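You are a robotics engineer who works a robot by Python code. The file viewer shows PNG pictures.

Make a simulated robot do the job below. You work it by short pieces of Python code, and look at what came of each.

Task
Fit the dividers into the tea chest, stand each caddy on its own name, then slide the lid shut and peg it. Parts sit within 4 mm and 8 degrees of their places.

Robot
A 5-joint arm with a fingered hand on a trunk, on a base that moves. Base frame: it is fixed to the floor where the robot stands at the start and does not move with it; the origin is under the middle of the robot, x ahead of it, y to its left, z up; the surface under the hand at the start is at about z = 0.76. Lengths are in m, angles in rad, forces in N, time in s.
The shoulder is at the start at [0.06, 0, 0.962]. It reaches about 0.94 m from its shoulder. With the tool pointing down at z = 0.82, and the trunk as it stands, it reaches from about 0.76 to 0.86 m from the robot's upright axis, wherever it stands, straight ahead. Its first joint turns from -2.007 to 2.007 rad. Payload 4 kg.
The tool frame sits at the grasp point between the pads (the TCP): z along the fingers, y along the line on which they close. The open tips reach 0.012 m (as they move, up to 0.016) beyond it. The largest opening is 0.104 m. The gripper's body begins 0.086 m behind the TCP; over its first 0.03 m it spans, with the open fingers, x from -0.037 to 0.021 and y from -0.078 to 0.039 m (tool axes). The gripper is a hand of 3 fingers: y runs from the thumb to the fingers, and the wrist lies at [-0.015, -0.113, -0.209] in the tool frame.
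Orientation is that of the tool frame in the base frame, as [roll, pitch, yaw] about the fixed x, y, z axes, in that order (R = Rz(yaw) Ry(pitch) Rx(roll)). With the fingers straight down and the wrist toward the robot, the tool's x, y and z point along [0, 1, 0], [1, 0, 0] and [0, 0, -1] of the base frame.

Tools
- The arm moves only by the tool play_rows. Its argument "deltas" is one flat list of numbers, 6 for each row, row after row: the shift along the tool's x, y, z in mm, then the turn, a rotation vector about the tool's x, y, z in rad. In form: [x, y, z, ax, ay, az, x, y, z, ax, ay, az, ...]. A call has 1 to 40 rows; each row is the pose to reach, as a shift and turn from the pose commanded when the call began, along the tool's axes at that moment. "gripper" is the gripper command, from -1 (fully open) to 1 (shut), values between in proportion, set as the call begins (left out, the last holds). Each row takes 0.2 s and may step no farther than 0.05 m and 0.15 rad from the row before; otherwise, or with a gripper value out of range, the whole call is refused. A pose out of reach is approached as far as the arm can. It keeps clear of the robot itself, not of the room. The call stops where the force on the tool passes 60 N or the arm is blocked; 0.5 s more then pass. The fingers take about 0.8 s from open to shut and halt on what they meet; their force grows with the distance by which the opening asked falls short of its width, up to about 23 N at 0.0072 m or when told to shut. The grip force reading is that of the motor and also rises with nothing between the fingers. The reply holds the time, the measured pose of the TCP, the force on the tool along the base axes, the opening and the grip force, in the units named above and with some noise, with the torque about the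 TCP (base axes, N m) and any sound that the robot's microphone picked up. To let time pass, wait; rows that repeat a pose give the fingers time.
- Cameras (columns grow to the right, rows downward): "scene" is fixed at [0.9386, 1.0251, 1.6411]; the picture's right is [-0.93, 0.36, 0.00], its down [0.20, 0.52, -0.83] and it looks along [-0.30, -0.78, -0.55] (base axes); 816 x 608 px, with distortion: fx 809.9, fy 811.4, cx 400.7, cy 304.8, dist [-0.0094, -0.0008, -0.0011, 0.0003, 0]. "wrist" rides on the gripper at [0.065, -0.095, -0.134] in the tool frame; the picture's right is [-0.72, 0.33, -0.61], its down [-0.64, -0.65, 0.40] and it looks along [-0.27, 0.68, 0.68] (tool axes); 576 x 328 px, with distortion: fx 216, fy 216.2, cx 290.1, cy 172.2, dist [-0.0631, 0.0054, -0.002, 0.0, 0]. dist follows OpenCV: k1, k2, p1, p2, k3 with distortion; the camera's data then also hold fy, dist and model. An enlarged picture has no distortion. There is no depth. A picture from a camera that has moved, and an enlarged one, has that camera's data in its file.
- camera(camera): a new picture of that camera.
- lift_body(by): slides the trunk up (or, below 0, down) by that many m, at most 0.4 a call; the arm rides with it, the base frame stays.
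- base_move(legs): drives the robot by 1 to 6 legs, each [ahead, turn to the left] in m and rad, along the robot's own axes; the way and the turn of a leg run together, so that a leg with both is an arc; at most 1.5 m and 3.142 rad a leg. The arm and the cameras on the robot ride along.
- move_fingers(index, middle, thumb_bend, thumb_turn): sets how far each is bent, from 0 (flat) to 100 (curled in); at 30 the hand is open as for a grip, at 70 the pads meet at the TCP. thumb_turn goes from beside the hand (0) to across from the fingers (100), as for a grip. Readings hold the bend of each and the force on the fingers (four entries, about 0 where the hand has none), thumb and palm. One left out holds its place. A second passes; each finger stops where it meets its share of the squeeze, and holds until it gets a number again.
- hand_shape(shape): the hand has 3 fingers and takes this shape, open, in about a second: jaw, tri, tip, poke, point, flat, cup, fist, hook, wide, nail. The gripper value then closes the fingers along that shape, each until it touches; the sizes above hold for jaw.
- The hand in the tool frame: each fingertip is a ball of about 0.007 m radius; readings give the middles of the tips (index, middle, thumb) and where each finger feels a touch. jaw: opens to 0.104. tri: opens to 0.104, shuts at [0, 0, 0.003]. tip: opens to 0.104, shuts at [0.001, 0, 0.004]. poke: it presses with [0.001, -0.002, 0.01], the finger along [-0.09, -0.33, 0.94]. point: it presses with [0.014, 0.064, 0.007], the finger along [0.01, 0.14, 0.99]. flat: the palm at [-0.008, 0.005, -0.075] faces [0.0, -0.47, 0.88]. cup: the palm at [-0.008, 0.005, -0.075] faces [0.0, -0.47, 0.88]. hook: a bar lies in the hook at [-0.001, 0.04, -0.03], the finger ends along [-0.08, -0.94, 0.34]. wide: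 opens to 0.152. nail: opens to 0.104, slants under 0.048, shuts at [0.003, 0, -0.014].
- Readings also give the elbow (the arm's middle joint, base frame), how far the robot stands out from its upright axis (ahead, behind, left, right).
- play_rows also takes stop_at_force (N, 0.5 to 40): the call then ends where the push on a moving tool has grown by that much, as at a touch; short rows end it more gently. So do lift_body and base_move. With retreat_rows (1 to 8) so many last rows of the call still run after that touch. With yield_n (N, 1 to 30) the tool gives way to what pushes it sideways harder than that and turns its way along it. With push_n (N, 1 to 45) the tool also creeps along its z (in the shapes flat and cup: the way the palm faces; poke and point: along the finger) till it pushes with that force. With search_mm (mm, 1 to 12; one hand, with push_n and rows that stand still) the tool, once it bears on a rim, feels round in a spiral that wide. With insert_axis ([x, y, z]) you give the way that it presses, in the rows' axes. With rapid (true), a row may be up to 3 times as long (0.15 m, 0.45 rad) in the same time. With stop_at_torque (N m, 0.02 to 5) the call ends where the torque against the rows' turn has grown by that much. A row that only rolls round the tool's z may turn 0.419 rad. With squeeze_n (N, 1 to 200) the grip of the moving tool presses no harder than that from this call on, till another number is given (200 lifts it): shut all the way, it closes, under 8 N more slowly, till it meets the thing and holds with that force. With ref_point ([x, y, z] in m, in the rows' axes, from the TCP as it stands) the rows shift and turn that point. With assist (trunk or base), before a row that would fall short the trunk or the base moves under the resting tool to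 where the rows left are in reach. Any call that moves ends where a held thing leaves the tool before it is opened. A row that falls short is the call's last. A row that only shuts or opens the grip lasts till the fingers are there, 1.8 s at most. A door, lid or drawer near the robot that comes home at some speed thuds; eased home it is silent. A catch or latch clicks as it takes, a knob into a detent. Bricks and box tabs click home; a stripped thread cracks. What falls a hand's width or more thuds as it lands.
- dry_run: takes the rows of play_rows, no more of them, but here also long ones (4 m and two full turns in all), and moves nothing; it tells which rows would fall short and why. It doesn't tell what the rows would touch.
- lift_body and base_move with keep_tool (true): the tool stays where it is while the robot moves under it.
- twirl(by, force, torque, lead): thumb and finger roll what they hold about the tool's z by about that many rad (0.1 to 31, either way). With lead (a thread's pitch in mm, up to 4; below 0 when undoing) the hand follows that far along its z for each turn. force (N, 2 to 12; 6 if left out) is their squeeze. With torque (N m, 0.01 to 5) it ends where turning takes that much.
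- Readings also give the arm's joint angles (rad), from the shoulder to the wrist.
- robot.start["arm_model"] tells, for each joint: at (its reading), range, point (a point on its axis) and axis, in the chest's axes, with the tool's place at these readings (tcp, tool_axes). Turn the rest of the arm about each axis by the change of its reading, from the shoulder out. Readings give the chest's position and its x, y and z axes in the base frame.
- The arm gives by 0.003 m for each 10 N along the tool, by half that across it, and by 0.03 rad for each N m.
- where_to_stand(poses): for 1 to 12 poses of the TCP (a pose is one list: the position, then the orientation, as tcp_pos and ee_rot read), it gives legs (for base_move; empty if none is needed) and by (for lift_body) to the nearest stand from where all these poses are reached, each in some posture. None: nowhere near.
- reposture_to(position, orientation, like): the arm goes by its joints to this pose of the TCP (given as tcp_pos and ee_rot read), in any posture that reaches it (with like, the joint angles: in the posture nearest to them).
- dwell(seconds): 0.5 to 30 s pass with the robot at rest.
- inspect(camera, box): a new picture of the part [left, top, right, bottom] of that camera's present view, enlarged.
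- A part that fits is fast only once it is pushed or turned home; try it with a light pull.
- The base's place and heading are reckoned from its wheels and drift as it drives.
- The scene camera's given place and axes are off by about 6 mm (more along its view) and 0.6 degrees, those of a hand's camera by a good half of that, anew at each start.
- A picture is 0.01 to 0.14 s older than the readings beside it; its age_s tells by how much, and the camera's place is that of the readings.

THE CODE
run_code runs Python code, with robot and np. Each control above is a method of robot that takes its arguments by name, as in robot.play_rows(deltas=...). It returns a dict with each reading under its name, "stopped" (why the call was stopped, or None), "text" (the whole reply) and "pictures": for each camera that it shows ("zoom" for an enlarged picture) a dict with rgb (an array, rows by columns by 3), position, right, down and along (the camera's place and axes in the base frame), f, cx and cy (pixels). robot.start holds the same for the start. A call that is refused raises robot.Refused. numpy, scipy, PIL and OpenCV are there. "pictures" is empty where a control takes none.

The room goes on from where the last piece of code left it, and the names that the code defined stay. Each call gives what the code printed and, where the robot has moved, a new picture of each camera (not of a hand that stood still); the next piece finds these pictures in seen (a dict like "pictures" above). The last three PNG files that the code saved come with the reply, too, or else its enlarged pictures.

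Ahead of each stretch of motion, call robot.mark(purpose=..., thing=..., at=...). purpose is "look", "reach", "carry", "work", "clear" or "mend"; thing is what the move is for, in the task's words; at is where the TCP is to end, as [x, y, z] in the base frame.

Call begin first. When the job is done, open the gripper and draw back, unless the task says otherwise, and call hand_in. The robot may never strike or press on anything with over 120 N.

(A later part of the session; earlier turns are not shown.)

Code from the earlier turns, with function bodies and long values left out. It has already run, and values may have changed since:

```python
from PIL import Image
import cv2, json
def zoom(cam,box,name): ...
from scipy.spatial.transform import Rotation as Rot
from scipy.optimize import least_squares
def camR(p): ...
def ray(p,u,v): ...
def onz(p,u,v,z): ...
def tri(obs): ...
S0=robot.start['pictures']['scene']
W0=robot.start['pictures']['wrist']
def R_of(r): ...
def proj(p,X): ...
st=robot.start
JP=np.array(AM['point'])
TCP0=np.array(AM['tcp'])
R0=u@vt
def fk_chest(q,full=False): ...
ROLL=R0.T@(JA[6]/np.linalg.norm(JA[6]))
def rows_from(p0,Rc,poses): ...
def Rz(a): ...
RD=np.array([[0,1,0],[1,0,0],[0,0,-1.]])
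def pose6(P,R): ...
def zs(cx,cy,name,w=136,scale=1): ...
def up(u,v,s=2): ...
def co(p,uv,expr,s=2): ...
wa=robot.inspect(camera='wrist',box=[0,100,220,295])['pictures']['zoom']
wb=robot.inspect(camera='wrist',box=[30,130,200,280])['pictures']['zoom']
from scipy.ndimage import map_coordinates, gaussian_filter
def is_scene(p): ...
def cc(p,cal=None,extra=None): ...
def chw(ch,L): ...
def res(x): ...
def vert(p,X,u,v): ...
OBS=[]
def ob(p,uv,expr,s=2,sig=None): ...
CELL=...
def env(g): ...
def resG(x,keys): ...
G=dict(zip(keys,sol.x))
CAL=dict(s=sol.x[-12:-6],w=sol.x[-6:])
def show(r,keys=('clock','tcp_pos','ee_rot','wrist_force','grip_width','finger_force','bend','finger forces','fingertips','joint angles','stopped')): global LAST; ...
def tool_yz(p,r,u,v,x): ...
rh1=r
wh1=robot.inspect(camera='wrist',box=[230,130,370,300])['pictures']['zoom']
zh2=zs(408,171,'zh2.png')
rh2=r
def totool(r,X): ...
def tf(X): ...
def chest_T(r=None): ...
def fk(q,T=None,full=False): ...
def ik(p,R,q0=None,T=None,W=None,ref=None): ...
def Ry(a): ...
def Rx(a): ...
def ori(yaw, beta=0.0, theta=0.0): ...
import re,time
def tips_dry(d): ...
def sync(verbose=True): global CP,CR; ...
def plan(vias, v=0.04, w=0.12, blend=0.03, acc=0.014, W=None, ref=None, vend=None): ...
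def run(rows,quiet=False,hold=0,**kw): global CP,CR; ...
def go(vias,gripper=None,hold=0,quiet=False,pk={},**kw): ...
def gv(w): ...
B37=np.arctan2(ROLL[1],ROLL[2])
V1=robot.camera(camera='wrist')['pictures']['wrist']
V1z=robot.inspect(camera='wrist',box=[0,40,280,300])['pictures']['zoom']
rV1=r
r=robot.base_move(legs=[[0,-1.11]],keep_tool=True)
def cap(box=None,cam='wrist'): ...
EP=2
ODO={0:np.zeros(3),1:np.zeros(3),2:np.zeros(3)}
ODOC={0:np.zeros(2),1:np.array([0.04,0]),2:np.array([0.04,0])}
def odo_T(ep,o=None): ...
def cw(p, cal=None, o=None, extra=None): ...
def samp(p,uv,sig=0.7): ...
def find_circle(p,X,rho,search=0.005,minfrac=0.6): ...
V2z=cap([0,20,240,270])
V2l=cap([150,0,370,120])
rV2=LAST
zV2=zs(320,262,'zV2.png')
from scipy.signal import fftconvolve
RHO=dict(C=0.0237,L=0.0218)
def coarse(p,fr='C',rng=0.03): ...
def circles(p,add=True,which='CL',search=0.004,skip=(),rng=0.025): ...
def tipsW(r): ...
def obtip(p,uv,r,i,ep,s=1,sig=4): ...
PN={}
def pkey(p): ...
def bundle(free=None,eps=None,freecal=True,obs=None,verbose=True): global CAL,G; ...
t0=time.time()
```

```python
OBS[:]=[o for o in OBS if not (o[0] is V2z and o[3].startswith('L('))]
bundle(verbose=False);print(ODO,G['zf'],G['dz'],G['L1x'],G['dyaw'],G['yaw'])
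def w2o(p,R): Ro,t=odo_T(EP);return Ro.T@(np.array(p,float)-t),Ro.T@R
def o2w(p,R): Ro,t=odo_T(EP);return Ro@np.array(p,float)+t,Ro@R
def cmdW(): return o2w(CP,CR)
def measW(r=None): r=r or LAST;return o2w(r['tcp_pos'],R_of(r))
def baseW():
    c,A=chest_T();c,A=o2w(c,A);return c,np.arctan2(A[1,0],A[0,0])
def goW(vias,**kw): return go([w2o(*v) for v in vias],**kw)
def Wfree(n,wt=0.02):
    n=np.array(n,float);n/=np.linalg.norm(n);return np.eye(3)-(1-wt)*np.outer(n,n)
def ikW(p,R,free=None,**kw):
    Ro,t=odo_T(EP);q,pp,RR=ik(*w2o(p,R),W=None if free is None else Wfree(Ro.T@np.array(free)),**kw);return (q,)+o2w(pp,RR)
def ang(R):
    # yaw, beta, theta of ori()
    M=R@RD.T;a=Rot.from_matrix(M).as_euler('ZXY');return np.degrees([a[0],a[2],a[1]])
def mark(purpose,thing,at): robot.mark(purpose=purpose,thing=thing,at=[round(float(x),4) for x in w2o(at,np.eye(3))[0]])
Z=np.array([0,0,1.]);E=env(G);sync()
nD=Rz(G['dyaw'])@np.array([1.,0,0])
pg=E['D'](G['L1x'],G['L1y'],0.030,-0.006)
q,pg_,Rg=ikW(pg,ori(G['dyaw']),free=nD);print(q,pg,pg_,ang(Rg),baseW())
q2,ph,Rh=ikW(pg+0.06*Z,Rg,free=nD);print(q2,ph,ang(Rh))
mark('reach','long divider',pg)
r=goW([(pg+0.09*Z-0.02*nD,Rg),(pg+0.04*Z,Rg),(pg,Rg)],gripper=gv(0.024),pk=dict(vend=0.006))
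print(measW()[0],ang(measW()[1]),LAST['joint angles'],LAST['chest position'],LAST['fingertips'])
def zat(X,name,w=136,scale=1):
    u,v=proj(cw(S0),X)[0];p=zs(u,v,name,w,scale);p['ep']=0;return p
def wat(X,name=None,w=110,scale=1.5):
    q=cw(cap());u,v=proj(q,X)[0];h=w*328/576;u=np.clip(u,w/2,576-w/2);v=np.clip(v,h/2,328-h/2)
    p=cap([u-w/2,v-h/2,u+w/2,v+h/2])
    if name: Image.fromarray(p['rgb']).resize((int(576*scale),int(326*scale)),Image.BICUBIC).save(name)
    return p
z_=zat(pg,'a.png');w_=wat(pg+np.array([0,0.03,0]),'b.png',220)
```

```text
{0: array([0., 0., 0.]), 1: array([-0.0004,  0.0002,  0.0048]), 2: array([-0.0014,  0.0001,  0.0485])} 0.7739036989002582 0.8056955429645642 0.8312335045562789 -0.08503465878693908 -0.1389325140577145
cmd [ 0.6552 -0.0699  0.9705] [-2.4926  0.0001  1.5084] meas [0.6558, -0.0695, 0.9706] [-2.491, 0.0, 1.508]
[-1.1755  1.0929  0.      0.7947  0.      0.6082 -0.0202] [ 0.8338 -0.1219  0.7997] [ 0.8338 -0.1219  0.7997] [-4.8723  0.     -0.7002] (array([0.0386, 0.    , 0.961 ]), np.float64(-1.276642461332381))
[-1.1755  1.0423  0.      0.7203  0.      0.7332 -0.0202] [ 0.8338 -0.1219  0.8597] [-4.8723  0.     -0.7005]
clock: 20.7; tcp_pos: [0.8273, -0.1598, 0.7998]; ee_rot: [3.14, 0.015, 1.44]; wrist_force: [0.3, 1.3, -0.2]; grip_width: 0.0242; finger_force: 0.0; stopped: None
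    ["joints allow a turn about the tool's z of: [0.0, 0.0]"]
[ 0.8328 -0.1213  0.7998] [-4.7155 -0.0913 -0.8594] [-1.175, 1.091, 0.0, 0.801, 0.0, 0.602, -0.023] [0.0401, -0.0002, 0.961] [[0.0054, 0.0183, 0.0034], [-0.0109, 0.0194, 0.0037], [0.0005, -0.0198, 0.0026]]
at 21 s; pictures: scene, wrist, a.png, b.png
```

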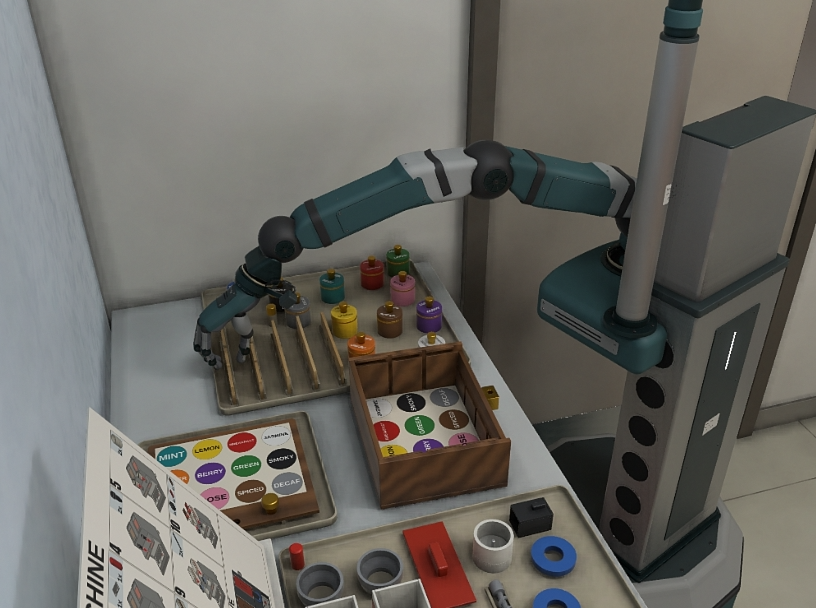

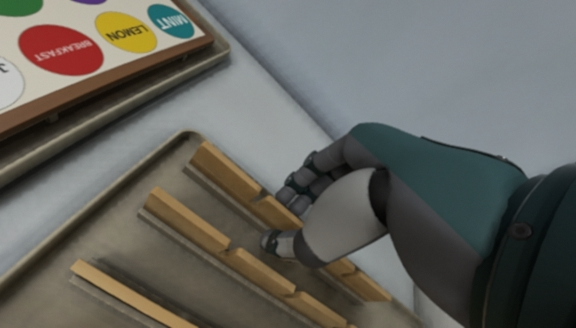

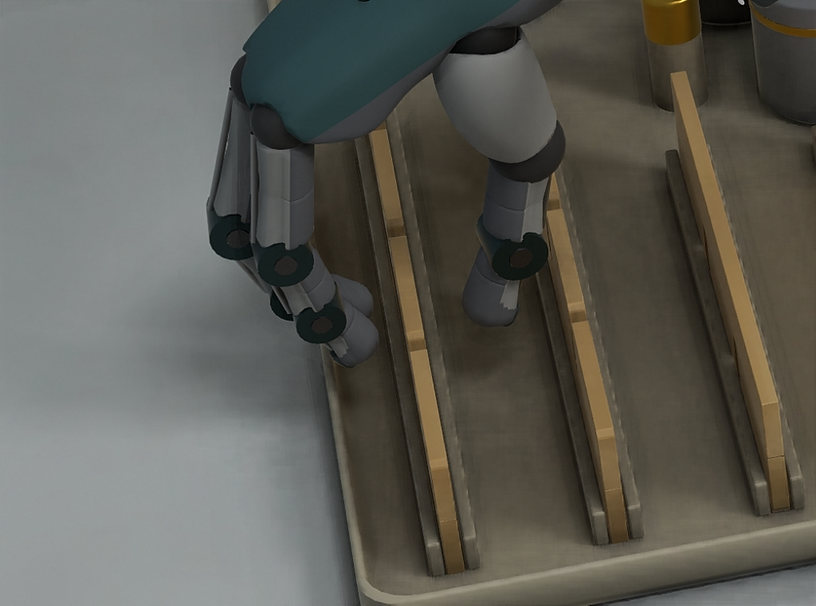

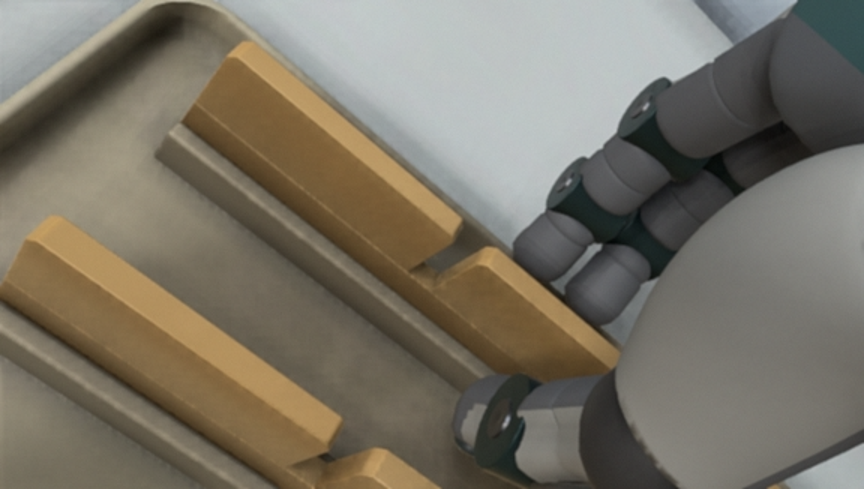

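```python
TD=0.0046
def plate_lines(kind):
    Ln=G['lenL'] if kind=='L' else G['lenS'];h=G['dh'];t=TD/2;ls=[]
    for sx in (-t,t):
        c=[(sx,-Ln/2,0),(sx,Ln/2,0),(sx,Ln/2,-h),(sx,-Ln/2,-h)];ls+=[(c[i],c[(i+1)%4]) for i in range(4)]
        for y in ((-G['p'],0,G['p']) if kind=='L' else (-G['p']/2,G['p']/2)):
            z0=0 if kind=='L' else -h
            ls+=[((sx,y-.0033,z0),(sx,y-.0033,-h/2)),((sx,y+.0033,z0),(sx,y+.0033,-h/2)),((sx,y-.0033,-h/2),(sx,y+.0033,-h/2))]
    for y in (-Ln/2,Ln/2):
        for z in (0,-h): ls.append(((-t,y,z),(t,y,z)))
    return np.array(ls)
def chest_lines():
    g=G;A,B,t,w,s,p,H,Hl,Hs=[g[k] for k in 'A B t w s p H Hl Hs'.split()];ls=[]
    for sg in (-1,1):
        for u in (-p/2,p/2):
            for e in (-s/2,s/2): ls+=[((u+e,sg*B,0),(u+e,sg*B,H)),((u+e,sg*B,H),(u+e,sg*(B+t),H))]
        for v in (-p,0,p):
            for e in (-s/2,s/2): ls+=[((sg*A,v+e,0),(sg*A,v+e,Hs)),((sg*A,v+e,Hs),(sg*(A+t),v+e,Hs))]
        ls+=[((-A-t-w,sg*(B+t+w),H),(A+t+w,sg*(B+t+w),H)),((-A-t-w,sg*(B+t),H),(A+t,sg*(B+t),H))]
    ls+=[((A+t+w,-B-t-w,H),(A+t+w,B+t+w,H)),((-A-t-w,-B-t,Hl),(-A-t-w,B+t,Hl))]
    return np.array(ls)@Rz(g['yaw']).T+np.array([g['cx'],g['cy'],g['zf']])
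def overlay(p,name,lines=(),tips=None,scale=1.5,pts=(),crop=None):
    q=cw(p);im=cv2.resize(p['rgb'],None,fx=scale,fy=scale,interpolation=cv2.INTER_CUBIC)
    def px(X): return ((proj(q,X)+0.5)*scale-0.5)
    for L,col in zip(lines,[(255,0,0),(0,255,255),(255,0,255),(0,255,0)]):
        for a,b in L:
            if min((a-q['position'])@q['along'],(b-q['position'])@q['along'])<0.02: continue
            uv=np.clip(px(np.array([a,b])),-1e4,1e4);cv2.line(im,tuple(int(x*16) for x in uv[0]),tuple(int(x*16) for x in uv[1]),col,1,cv2.LINE_AA,4)
    if tips is not None:
        for X,rad in zip(tips,(0.0065,0.0065,0.008)):
            u,v=px(X)[0];cv2.circle(im,(int(u*16),int(v*16)),int(16*rad*scale*q['f']/((X-q['position'])@q['along'])),(0,255,0),1,cv2.LINE_AA,4)
    for X in pts:
        u,v=px(np.array(X))[0];cv2.drawMarker(im,(int(round(u)),int(round(v))),(255,0,255),cv2.MARKER_CROSS,9,1)
    if crop: im=im[crop[1]:crop[3],crop[0]:crop[2]]
    Image.fromarray(im).save(name)
def tipsWW(r=None): r=r or LAST;p,R=measW(r);return p+np.array(r['fingertips'])@R.T
def rack(n): return plate_lines(n[0])@Rz(G['dyaw']).T+np.array([G[n+'x'],G[n+'y'],G['dz']])
overlay(z_,'a.png',[rack('L1'),rack('L2')],tipsWW(),crop=(300,200,1100,900));overlay(w_,'b.png',[rack('L1'),rack('L2')],tipsWW(),2)
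```

```text
at 21 s; pictures: a.png, b.png
```

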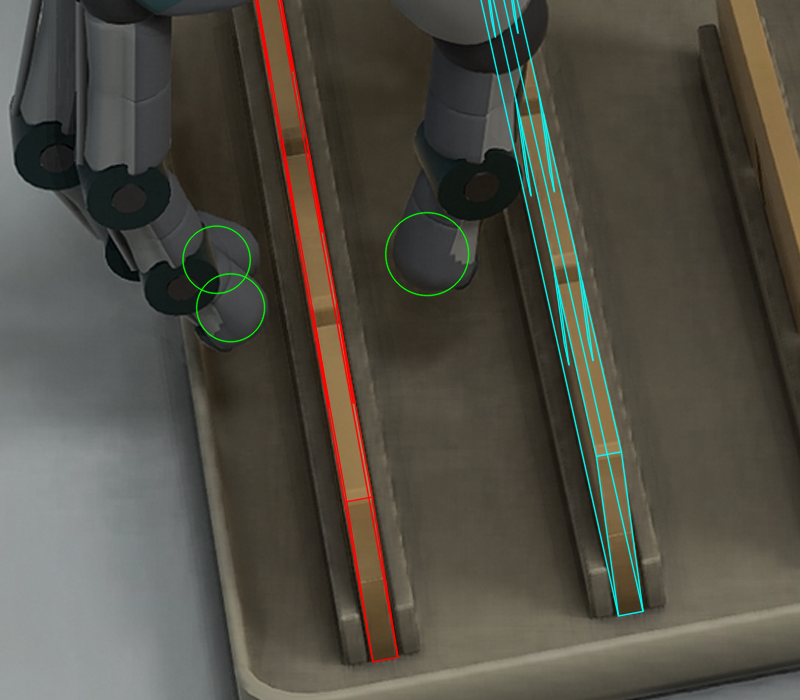

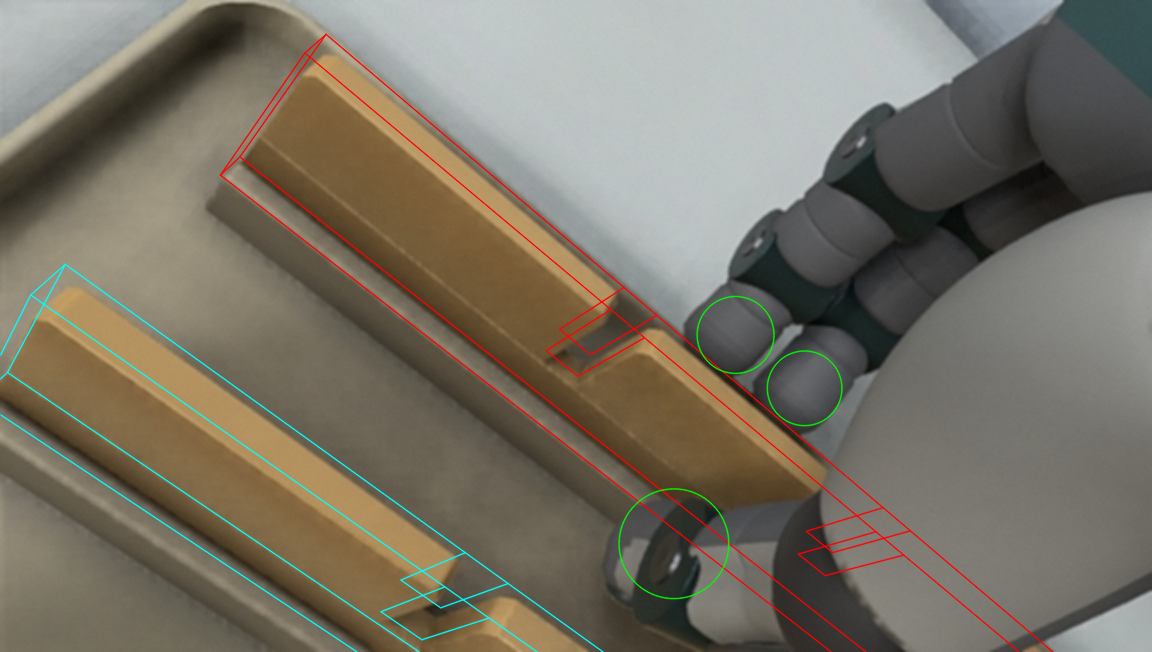

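```python
def obD(p,uv,n,u,v,z,s=2,sig=2): ob(p,uv,f'D({n}x,{n}y,{v},{z})+({u})*Rd[:,0]',s,sig)
_env=env
def env(g):
    e=_env(g);e['Rd']=Rz(g['dyaw']);return e
obD(w_,(260,135),'L1',-TD/2,'lenL/2','-dh/2');obD(w_,(568,369),'L1',-TD/2,'p','-dh/2');obD(w_,(624,332),'L1',-TD/2,'p','0',sig=3);obD(w_,(475,598),'L2',-TD/2,'p','0',sig=3)
obtip(z_,((428+300+1)/1.5,(254+200-2)/1.5),LAST,2,2);obtip(z_,((233+300)/1.5,(308+200)/1.5),LAST,0,2)
print(circles(cap([0,0,240,140]),which='L',rng=0.008))
mark('reach','long divider',pg)
r=run([(CP,CR)],hold=1,gripper=1);print(r['fingertips'],r['finger forces'],r['bend'])
rG=r;zg1=zat(pg,'a.png')
mark('carry','long divider',pg+0.11*Z-0.04*nD)
r=goW([(pg+0.055*Z,Rg),(pg+0.11*Z-0.04*nD,Rg)],pk=dict(acc=0.008,blend=0.015));print(r['fingertips'],r['finger forces'],r['bend'])
zs1=zat(measW()[0]-0.03*Z-np.array([0,0.03,0]),'b.png',170);ws1=cap([150,100,450,320]);Image.fromarray(ws1['rgb']).resize((1152,652),Image.BICUBIC).save('c.png')
```

```text
Lmin -3.1,-2.6 r21.8; Llem -2.4,-2.6 r22.0; Lbre -1.7,-2.6 r21.8
clock: 22.2; tcp_pos: [0.8282, -0.1598, 0.8003]; ee_rot: [3.138, 0.015, 1.44]; wrist_force: [2.5, -0.4, 0.6]; grip_width: 0.0; finger_force: 23.2; stopped: None
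    ['touch: [[0.0057, 0.0014, 0.0053], [-0.0125, 0.0012, 0.004], [0.0004, -0.0022, 0.0017]]', "joints allow a turn about the tool's z of: [0.0, 0.0]"]
[[0.0053, 0.0062, 0.0054], [-0.0124, 0.0072, 0.0042], [-0.0003, -0.0077, 0.003]] [17.5, 7.1, 0.1, 0.0, 21.8, 0.1] [69.0, 70.0, 70.0, 100.0]
clock: 24.0; tcp_pos: [0.7885, -0.1553, 0.909]; ee_rot: [3.14, 0.015, 1.44]; wrist_force: [-0.6, -0.6, -0.3]; grip_width: 0.0; finger_force: 23.6; stopped: None
    ['touch: [[0.0075, 0.0009, 0.005], [-0.0109, 0.0017, 0.0041], [0.001, -0.0031, 0.0024]]', "joints allow a turn about the tool's z of: [0.0, 0.0]"]
[[0.0069, 0.0052, 0.0041], [-0.0116, 0.0066, 0.0038], [-0.0003, -0.0077, 0.003]] [15.8, 7.3, 0.0, 0.0, 23.2, 0.1] [69.0, 70.0, 70.0, 100.0]
at 24 s; pictures: scene, wrist, a.png, b.png, c.png
```

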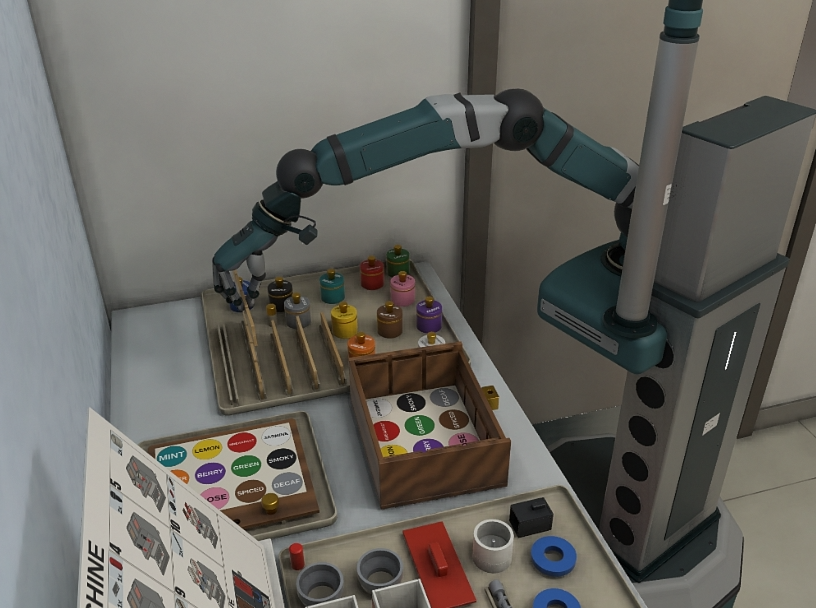

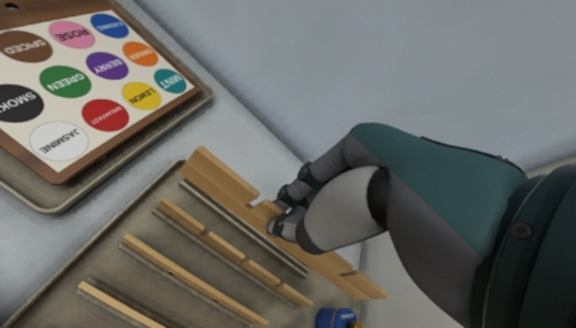

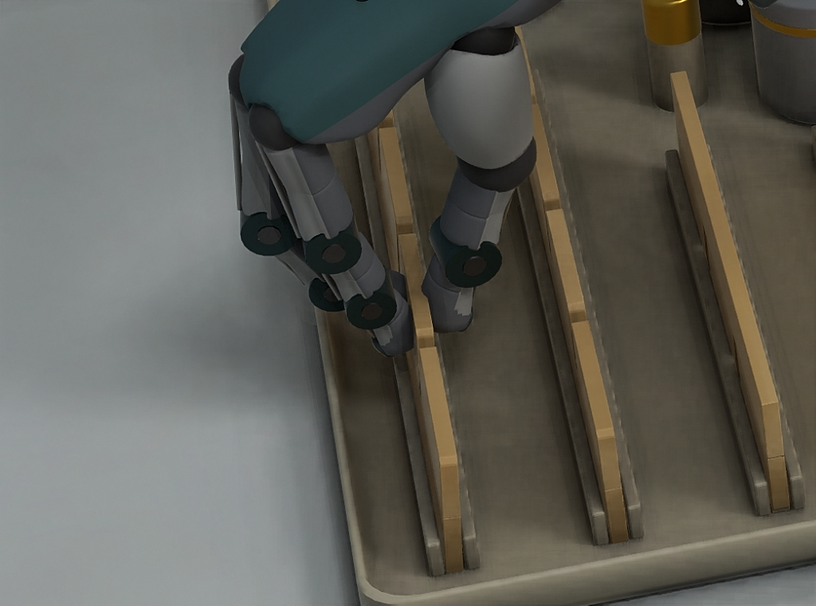

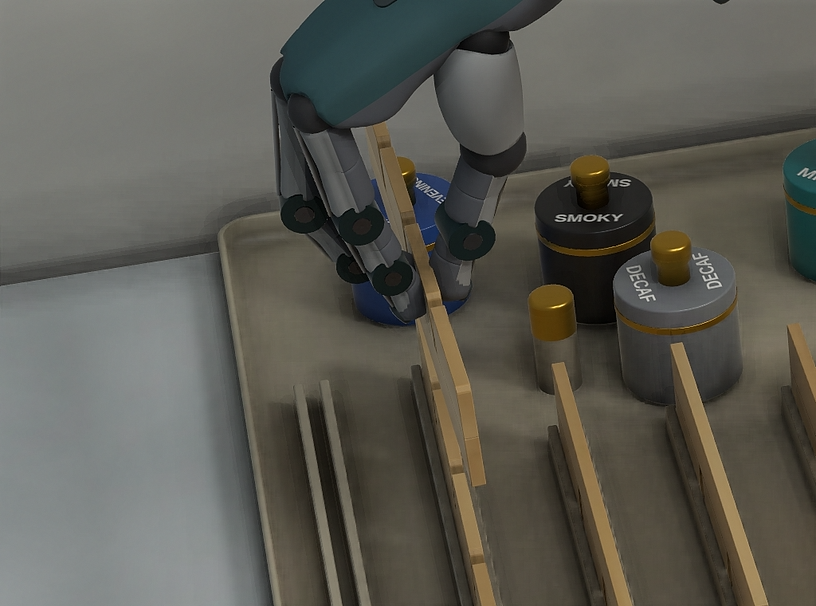

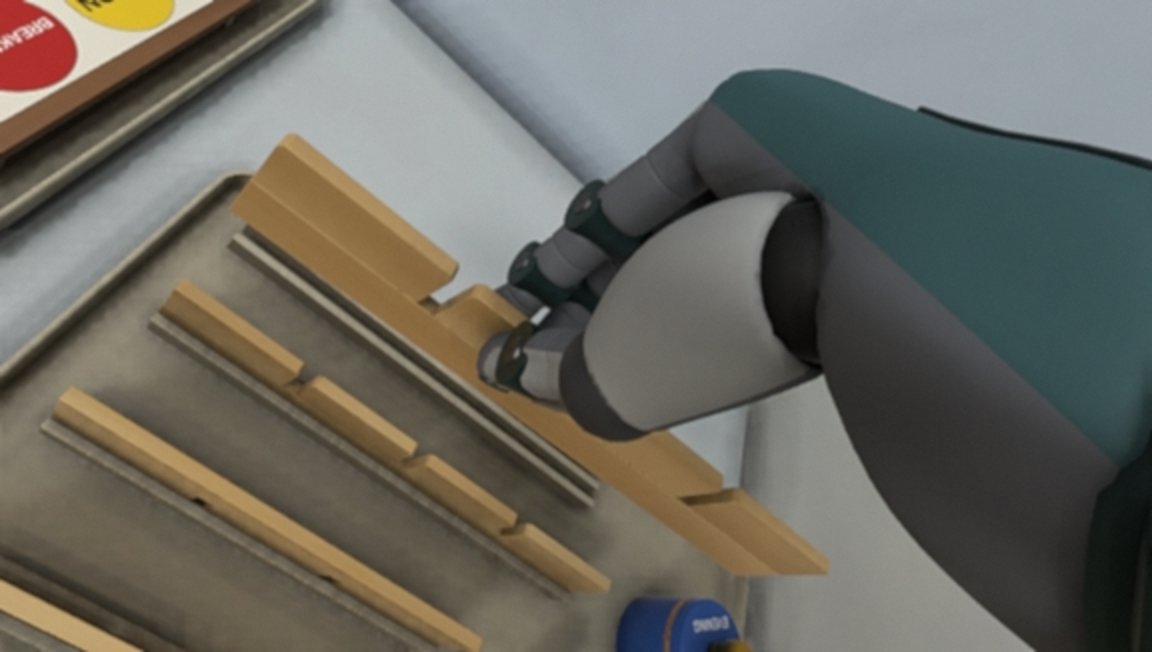

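```python
zs2=zat(measW()[0]-0.01*Z+np.array([0,0.0,0]),'b.png',136,2)
ws2=cap([165,130,305,240]);ws3=cap([290,230,410,320])
Image.fromarray(np.vstack([ws2['rgb'],ws3['rgb']])).resize((1152,1304),Image.BICUBIC).save('c.png')
```

```text
at 24 s; pictures: b.png, c.png
```

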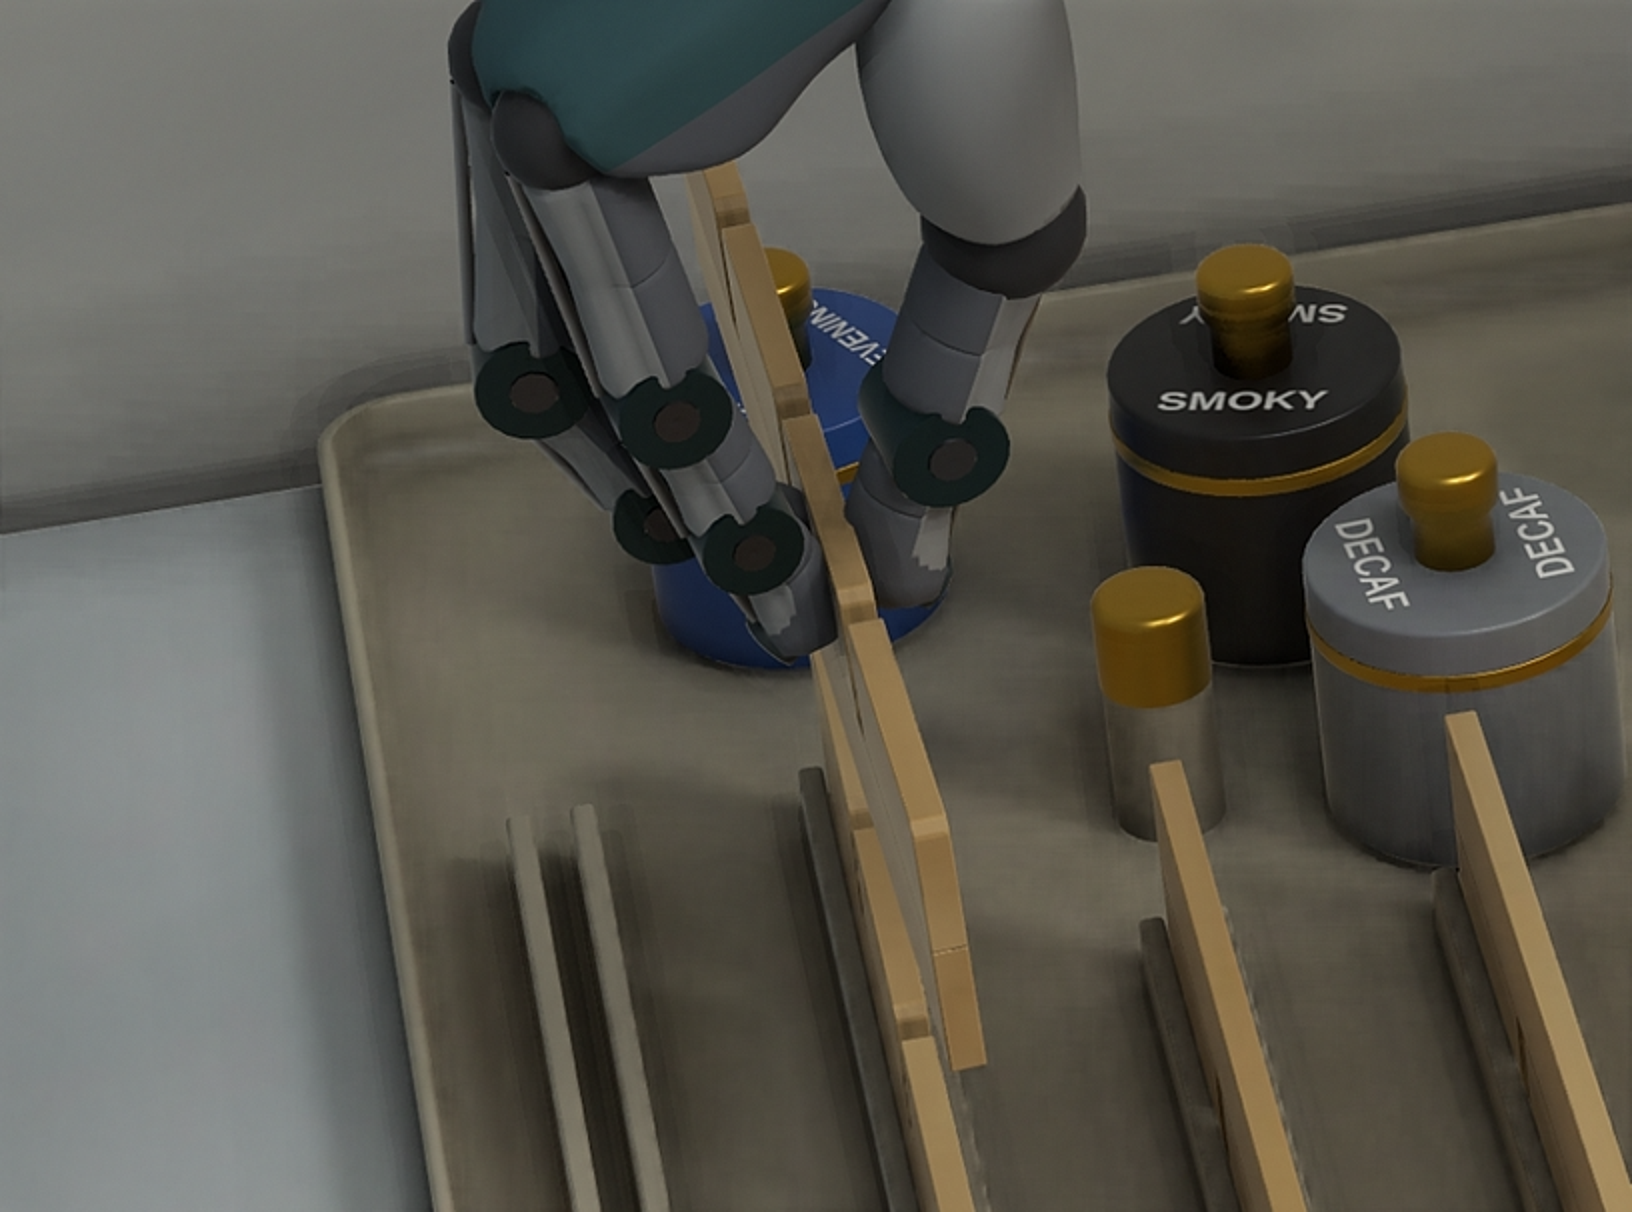

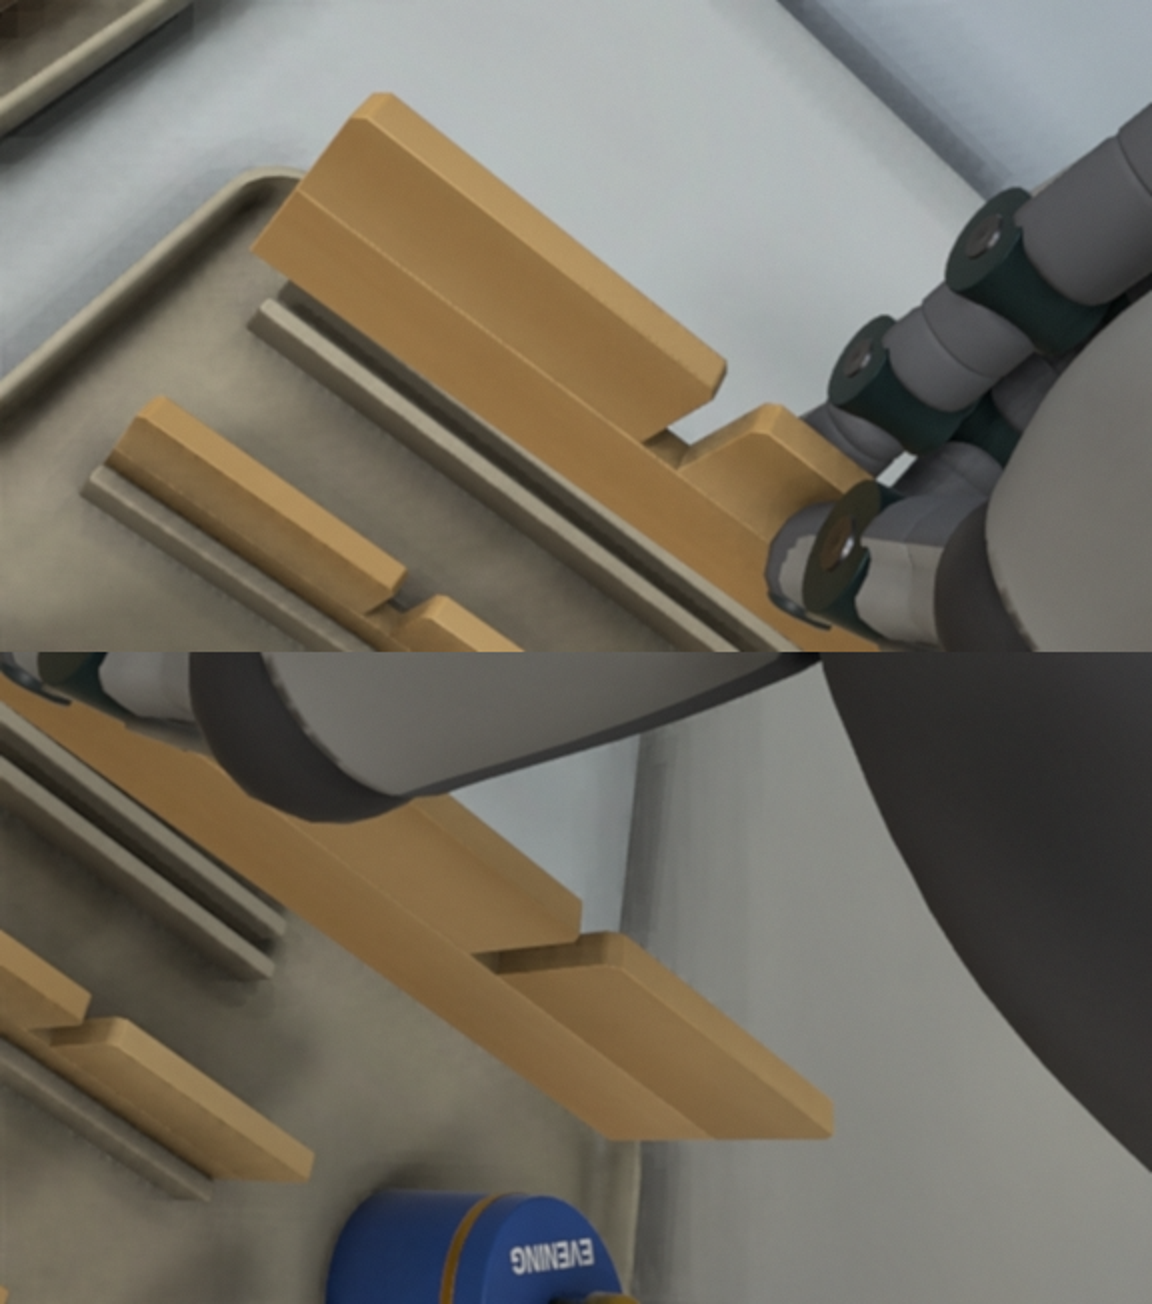

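```python
prs=[(W0,st),(V1,rV1),(V2z,rV2),(ws2,LAST),(wh1,rh1)]
CAMP=np.mean([R_of(r).T@(p['position']-np.array(r['tcp_pos'])) for p,r in prs],0)
u,s,vt=np.linalg.svd(np.sum([R_of(r).T@camR(p) for p,r in prs],0));CAMR=u@vt;print(CAMP,CAMR.T)
STOP={}
def toolpose(p,o=None,pn=None):
    # world pose of the tool behind a wrist picture, with that stop's own correction
    pn=PN.get(pkey(p)) if pn is None else pn
    q=cw(p,dict(s=np.zeros(6),w=np.zeros(6)),o,pn);R=camR(q)@CAMR.T;return q['position']-R@CAMP,R
def heldT(g,h): return np.array([g[h+k] for k in 'xyz']),HR[h]@Rot.from_rotvec([g[h+k] for k in 'abc']).as_matrix()
HR={}
def newheld(h,t,R):
    HR[h]=R
    for k,v in zip('xyzabc',list(t)+[0,0,0]): G[h+k]=v
def obH(p,uv,h,pw,loc,s=2,sig=None):
    STOP[id(pw)]=pw;ob(p,uv,f'Hd("{h}",{id(pw)},{loc})',s,sig)
def bundle(free=None,eps=None,freecal=True,obs=None,verbose=True,pics=None,pr=(.0007,.002)):
    global G,CAL
    obs=OBS if obs is None else obs
    keys=list(G) if free is None else list(free);eps=[e for e in ODO if e>0] if eps is None else eps
    if pics is None: pics=sorted({pkey(o[0]) for o in obs if not is_scene(o[0])}) if freecal else []
    grp={}
    for i,o in enumerate(obs): grp.setdefault(id(o[0]),(o[0],[],pkey(o[0])))[1].append(i)
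    UV=np.array([o[1] for o in obs]);SG=np.array([o[4] for o in obs])[:,None]
    def unpack(x):
        g=dict(G);g.update(zip(keys,x));k=len(keys);od=dict(ODO)
        for e in eps: od[e]=x[k:k+3];k+=3
        cal=CAL;pn=dict(PN)
        if freecal: cal=dict(s=x[k:k+6],w=x[k+6:k+12]);k+=12
        for q in pics: pn[q]=x[k:k+6];k+=6
        return g,od,cal,pn
    def f(x):
        g,od,cal,pn=unpack(x);e=env(g);ca={}
        def O(ep,*X): R,t=odo_T(ep,od[ep]);return R@np.array(X)+t
        def Hd(h,k,*X):
            if (h,k) not in ca:
                pw=STOP[k];p,R=toolpose(pw,od[pw['ep']],pn.get(pkey(pw),np.zeros(6)));t,Rh=heldT(g,h);ca[h,k]=(p+R@t,R@Rh)
            p,R=ca[h,k];return p+R@np.array(X)
        e['O']=O;e['Hd']=Hd;out=np.zeros((len(obs),2))
        for p,ii,pk in grp.values():
            q=cw(p,cal,od[p.get('ep',0)],None if is_scene(p) else pn.get(pk))
            out[ii]=proj(q,np.array([eval(obs[i][2],{},e) for i in ii]))
        r=[((out-UV)/SG).ravel()]
        for ep in eps: r.append(od[ep]/(np.array([.001,.001,.003]) if ep==1 else np.array([.02,.02,.06])))
        if freecal: r+=[cal['s']/np.array([.005,.005,.008,.008,.008,.008]),cal['w']/np.array([.003,.003,.004,.005,.005,.005])]
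        r+=[pn[q]/np.array([pr[0]]*3+[pr[1]]*3) for q in pics]
        r.append([(g[k]-G[k])/0.1 for k in keys])
        return np.concatenate(r)
    x0=np.concatenate([[G[k] for k in keys]]+[ODO[e] for e in eps]+([CAL['s'],CAL['w']] if freecal else [])+[PN.get(q,np.zeros(6)) for q in pics])
    sol=least_squares(f,x0,x_scale=0.001,loss='soft_l1',max_nfev=25)
    G,od,CAL,pn=unpack(sol.x);ODO.update(od);PN.update(pn)
    if verbose:
        print(', '.join(f'{k} {G[k]:.4f}' for k in keys if verbose is True or k in verbose));print(CAL if freecal else '',{e:ODO[e] for e in eps[-2:]})
        print('rms',np.sqrt(np.mean(sol.fun[:2*len(obs)]**2)),[(obs[i][3],np.round(sol.fun[2*i:2*i+2],1)) for i in range(len(obs)) if np.abs(sol.fun[2*i:2*i+2]).max()>2.5])
G['td']=0.0046;G['sw']=0.0066;G['hm']=0.019;G['ch']=0.0015
newheld('h1',(-0.03,0,-0.006),RD)
for p,uv,loc in [(ws2,(250,248),'-td/2,lenL/2,-dh'),(ws2,(297,189),'-td/2,lenL/2,-hm'),(ws2,(643,443),'-td/2,p+sw/2,-hm'),(ws2,(676,469),'-td/2,p-sw/2,-hm'),(ws2,(369,121),'-td/2,lenL/2-ch,0'),(ws2,(389,94),'td/2,lenL/2-ch,0'),(ws2,(727,363),'td/2,p+sw/2+ch,0'),
  (ws3,(471,301),'-td/2,-p+sw/2,-hm'),(ws3,(497,323),'-td/2,-p-sw/2,-hm'),(ws3,(607,488),'-td/2,-lenL/2,-dh'),(ws3,(717,487),'-td/2,-lenL/2,-hm'),(ws3,(831,484),'-td/2,-lenL/2+ch/2,-ch/2'),(ws3,(834,452),'td/2,-lenL/2+ch/2,-ch/2'),
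  (zs2,(953,1069),'td/2,lenL/2,-dh'),(zs2,(987,1065),'-td/2,lenL/2,-dh'),(zs2,(951,949),'0,lenL/2,-hm'),(zs2,(929,823),'0,lenL/2-ch/2,-ch/2'),(zs2,(866,622),'0,p+sw/2+ch/2,-ch/2'),(zs2,(799,417),'0,sw/2+ch/2,-ch/2'),(zs2,(737,228),'0,-p+sw/2+ch/2,-ch/2')]: obH(p,uv,'h1',ws2,loc,sig=1.0)
print(circles(cap([0,20,220,200]),which='L',rng=0.008))
t0=time.time();bundle(verbose='cx cy yaw zf p A B dz dh td sw hm ch lenL lenS L2x L2y h1x h1y h1z h1a h1b h1c'.split());print(time.time()-t0,np.array(list(PN.values()))*1000)
```

```text
[ 0.0663 -0.0934 -0.1347] [[-0.719   0.3261 -0.6138]
 [-0.641  -0.6525  0.4042]
 [-0.2687  0.6841  0.6781]]
Lmin -2.1,-2.9 r21.8; Llem -1.6,-2.8 r22.1; Lbre -1.2,-2.7 r21.9; Ljas -0.9,-2.6 r21.4; Lgin -2.1,-3.4 r21.9; Lber -1.6,-3.3 r21.9; Lgre -1.2,-3.2 r21.9; Lsmo -0.8,-3.1 r21.8; Leve -2.1,-4.0 r21.8; Lros -1.6,-3.9 r22.2; Lspi -1.1,-3.7 r21.9
cx 0.5840, cy 0.1555, yaw -0.1416, zf 0.7731, p 0.0567, A 0.0829, B 0.1114, dz 0.8055, dh 0.0393, L2x 0.7863, L2y -0.1487, lenL 0.2274, lenS 0.1705, td 0.0041, sw 0.0066, hm 0.0202, ch 0.0015, h1x -0.0325, h1y -0.0008, h1z -0.0056, h1a 0.0382, h1b 0.0138, h1c 0.0372
{'s': array([-0.0076,  0.0042,  0.0013,  0.0065, -0.0071,  0.01  ]), 'w': array([0.0009, 0.0004, 0.002 , 0.0016, 0.0031, 0.0016])} {1: array([-0.0006,  0.    ,  0.005 ]), 2: array([-0.0014, -0.0015,  0.051 ])}
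rms 0.711477525712173 [('(mintx,minty,kz)', array([2.7, 0.3])), ('Hd("h1",140230679339712,0,sw/2+ch/2,-ch/2)', array([-0.7,  3.8])), ('Hd("h1",140230679339712,0,-p+sw/2+ch/2,-ch/2)', array([-1.2,  4.9]))]
5.578165292739868 [[-0.1953  1.3167 -0.2821 -1.3861 -1.4159 -0.4215]
 [ 0.0416 -0.4969  0.4319  2.1218  0.433   0.9786]
 [-0.2761  0.1749  0.2613  0.0281 -0.8188 -1.2158]
 [ 0.1292 -0.2046  1.1589  2.4435 -4.2561  0.4559]
 [ 0.0279 -0.1068  0.0581  0.3023  0.2534  1.2478]]
at 24 s; pictures: 103_zoom.png
```

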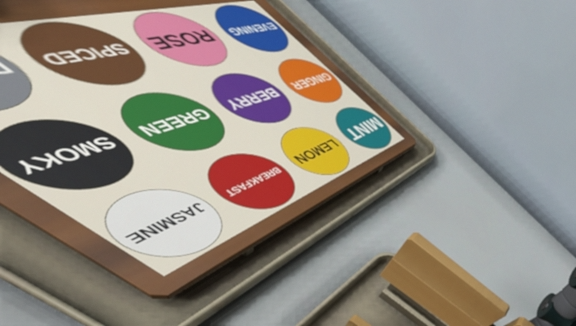

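```python
def tool_for(h,Pw,Rw):
    t,Rh=heldT(G,h);R=Rw@Rh.T;return np.array(Pw)-R@t,R
def held_pose(h,pR=None):
    p,R=pR or measW();t,Rh=heldT(G,h);return p+R@t,R@Rh
def eul(R): return np.degrees(Rot.from_matrix(R).as_euler('ZXY'))
def drive_for(p,R):
    c,A=chest_T();po,Ro=w2o(p,R);ax=Ro@ROLL;n=np.array([-ax[1],ax[0],0]);n/=np.linalg.norm(n)
    wr=po+Ro@(R0.T@(JP[5]-TCP0));sh=c+A@JP[1];s=(wr-sh)@n/(A[:,0]@n);return s,np.linalg.norm((wr-sh-s*A[:,0])[:2])
E=env(G)
print('now',held_pose('h1')[0],eul(held_pose('h1')[1]))
Rp=Rz(G['yaw']);pt,Rt=tool_for('h1',E['C'](G['p']/2,0,G['H']+G['dh']+0.012),Rp);print(pt,ang(Rt),drive_for(pt,Rt))
s,_=drive_for(pt,Rt);c,hd=baseW();print('hand after drive',measW()[0]+s*np.array([np.cos(hd),np.sin(hd),0]),c+s*np.array([np.cos(hd),np.sin(hd),0]))
```

```text
now [ 0.7907 -0.1507  0.915 ] [-2.4542  1.3427  0.692 ]
[0.6187 0.1831 0.8987] [-10.2583  -0.8329  -2.1755] (np.float64(-0.4046548930278468), np.float64(0.5799858557710215))
hand after drive [0.6756 0.2685 0.909 ] [-0.0797  0.3852  0.961 ]
at 24 s; pictures: none, as the robot has not moved
```

```python
dv=s*np.array([np.cos(hd),np.sin(hd),0])
mark('carry','long divider',pt+0.012*Z)
r=goW([(pt+0.012*Z-dv,Rt)],quiet=True)
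r=robot.base_move(legs=[[float(s),0]]);show(r,('clock','tcp_pos','ee_rot','wrist_force','robot x, y, heading','chest position','fingertips','stopped'));print(r['text'].split('\n')[-2:])
def new_epoch():
    global EP
    c,A=chest_T();cw_,_=o2w(c,A);th=ODO[EP][2];EP+=1;ODOC[EP]=c[:2].copy();ODO[EP]=np.r_[(cw_-c)[:2],th]
new_epoch();sync()
print(ODO[EP],held_pose('h1')[0],eul(held_pose('h1')[1]))
z_=zat(env(G)['C'](G['p']/2,0,0.09),'a.png',190,1.5)
```

```text
clock: 25.5; stopped: None
    ['touch: [[0.0066, 0.0016, 0.0041], [-0.0106, 0.0028, 0.004], [0.0008, -0.0028, 0.0028]]', "joints allow a turn about the tool's z of: [0.0, 0.0]"]
clock: 27.9; tcp_pos: [0.6262, 0.1697, 0.9099]; ee_rot: [3.128, 0.041, 1.347]; wrist_force: [-0.7, 0.3, -0.2]; robot x, y, heading: [-0.0631, 0.4025, -1.324]; chest position: [-0.063, 0.4051, 0.962]; fingertips: [[0.0064, 0.0047, 0.0052], [-0.0136, 0.0051, 0.0046], [-0.0003, -0.0077, 0.003]]; stopped: None
['chest position: [-0.063, 0.4051, 0.962]', 'chest axes: [[0.2453, -0.9695, 0.0012], [0.9695, 0.2453, -0.0003], [0.0, 0.0012, 1.0]]']
cmd [0.626  0.1679 0.9104] [3.1287 0.0393 1.3468] meas [0.6262, 0.1697, 0.9099] [3.128, 0.041, 1.347]
[-0.0219 -0.0073  0.051 ] [0.609  0.1663 0.9168] [-7.757  -0.1715  0.0605]
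at 28 s; pictures: scene, wrist, a.png
```

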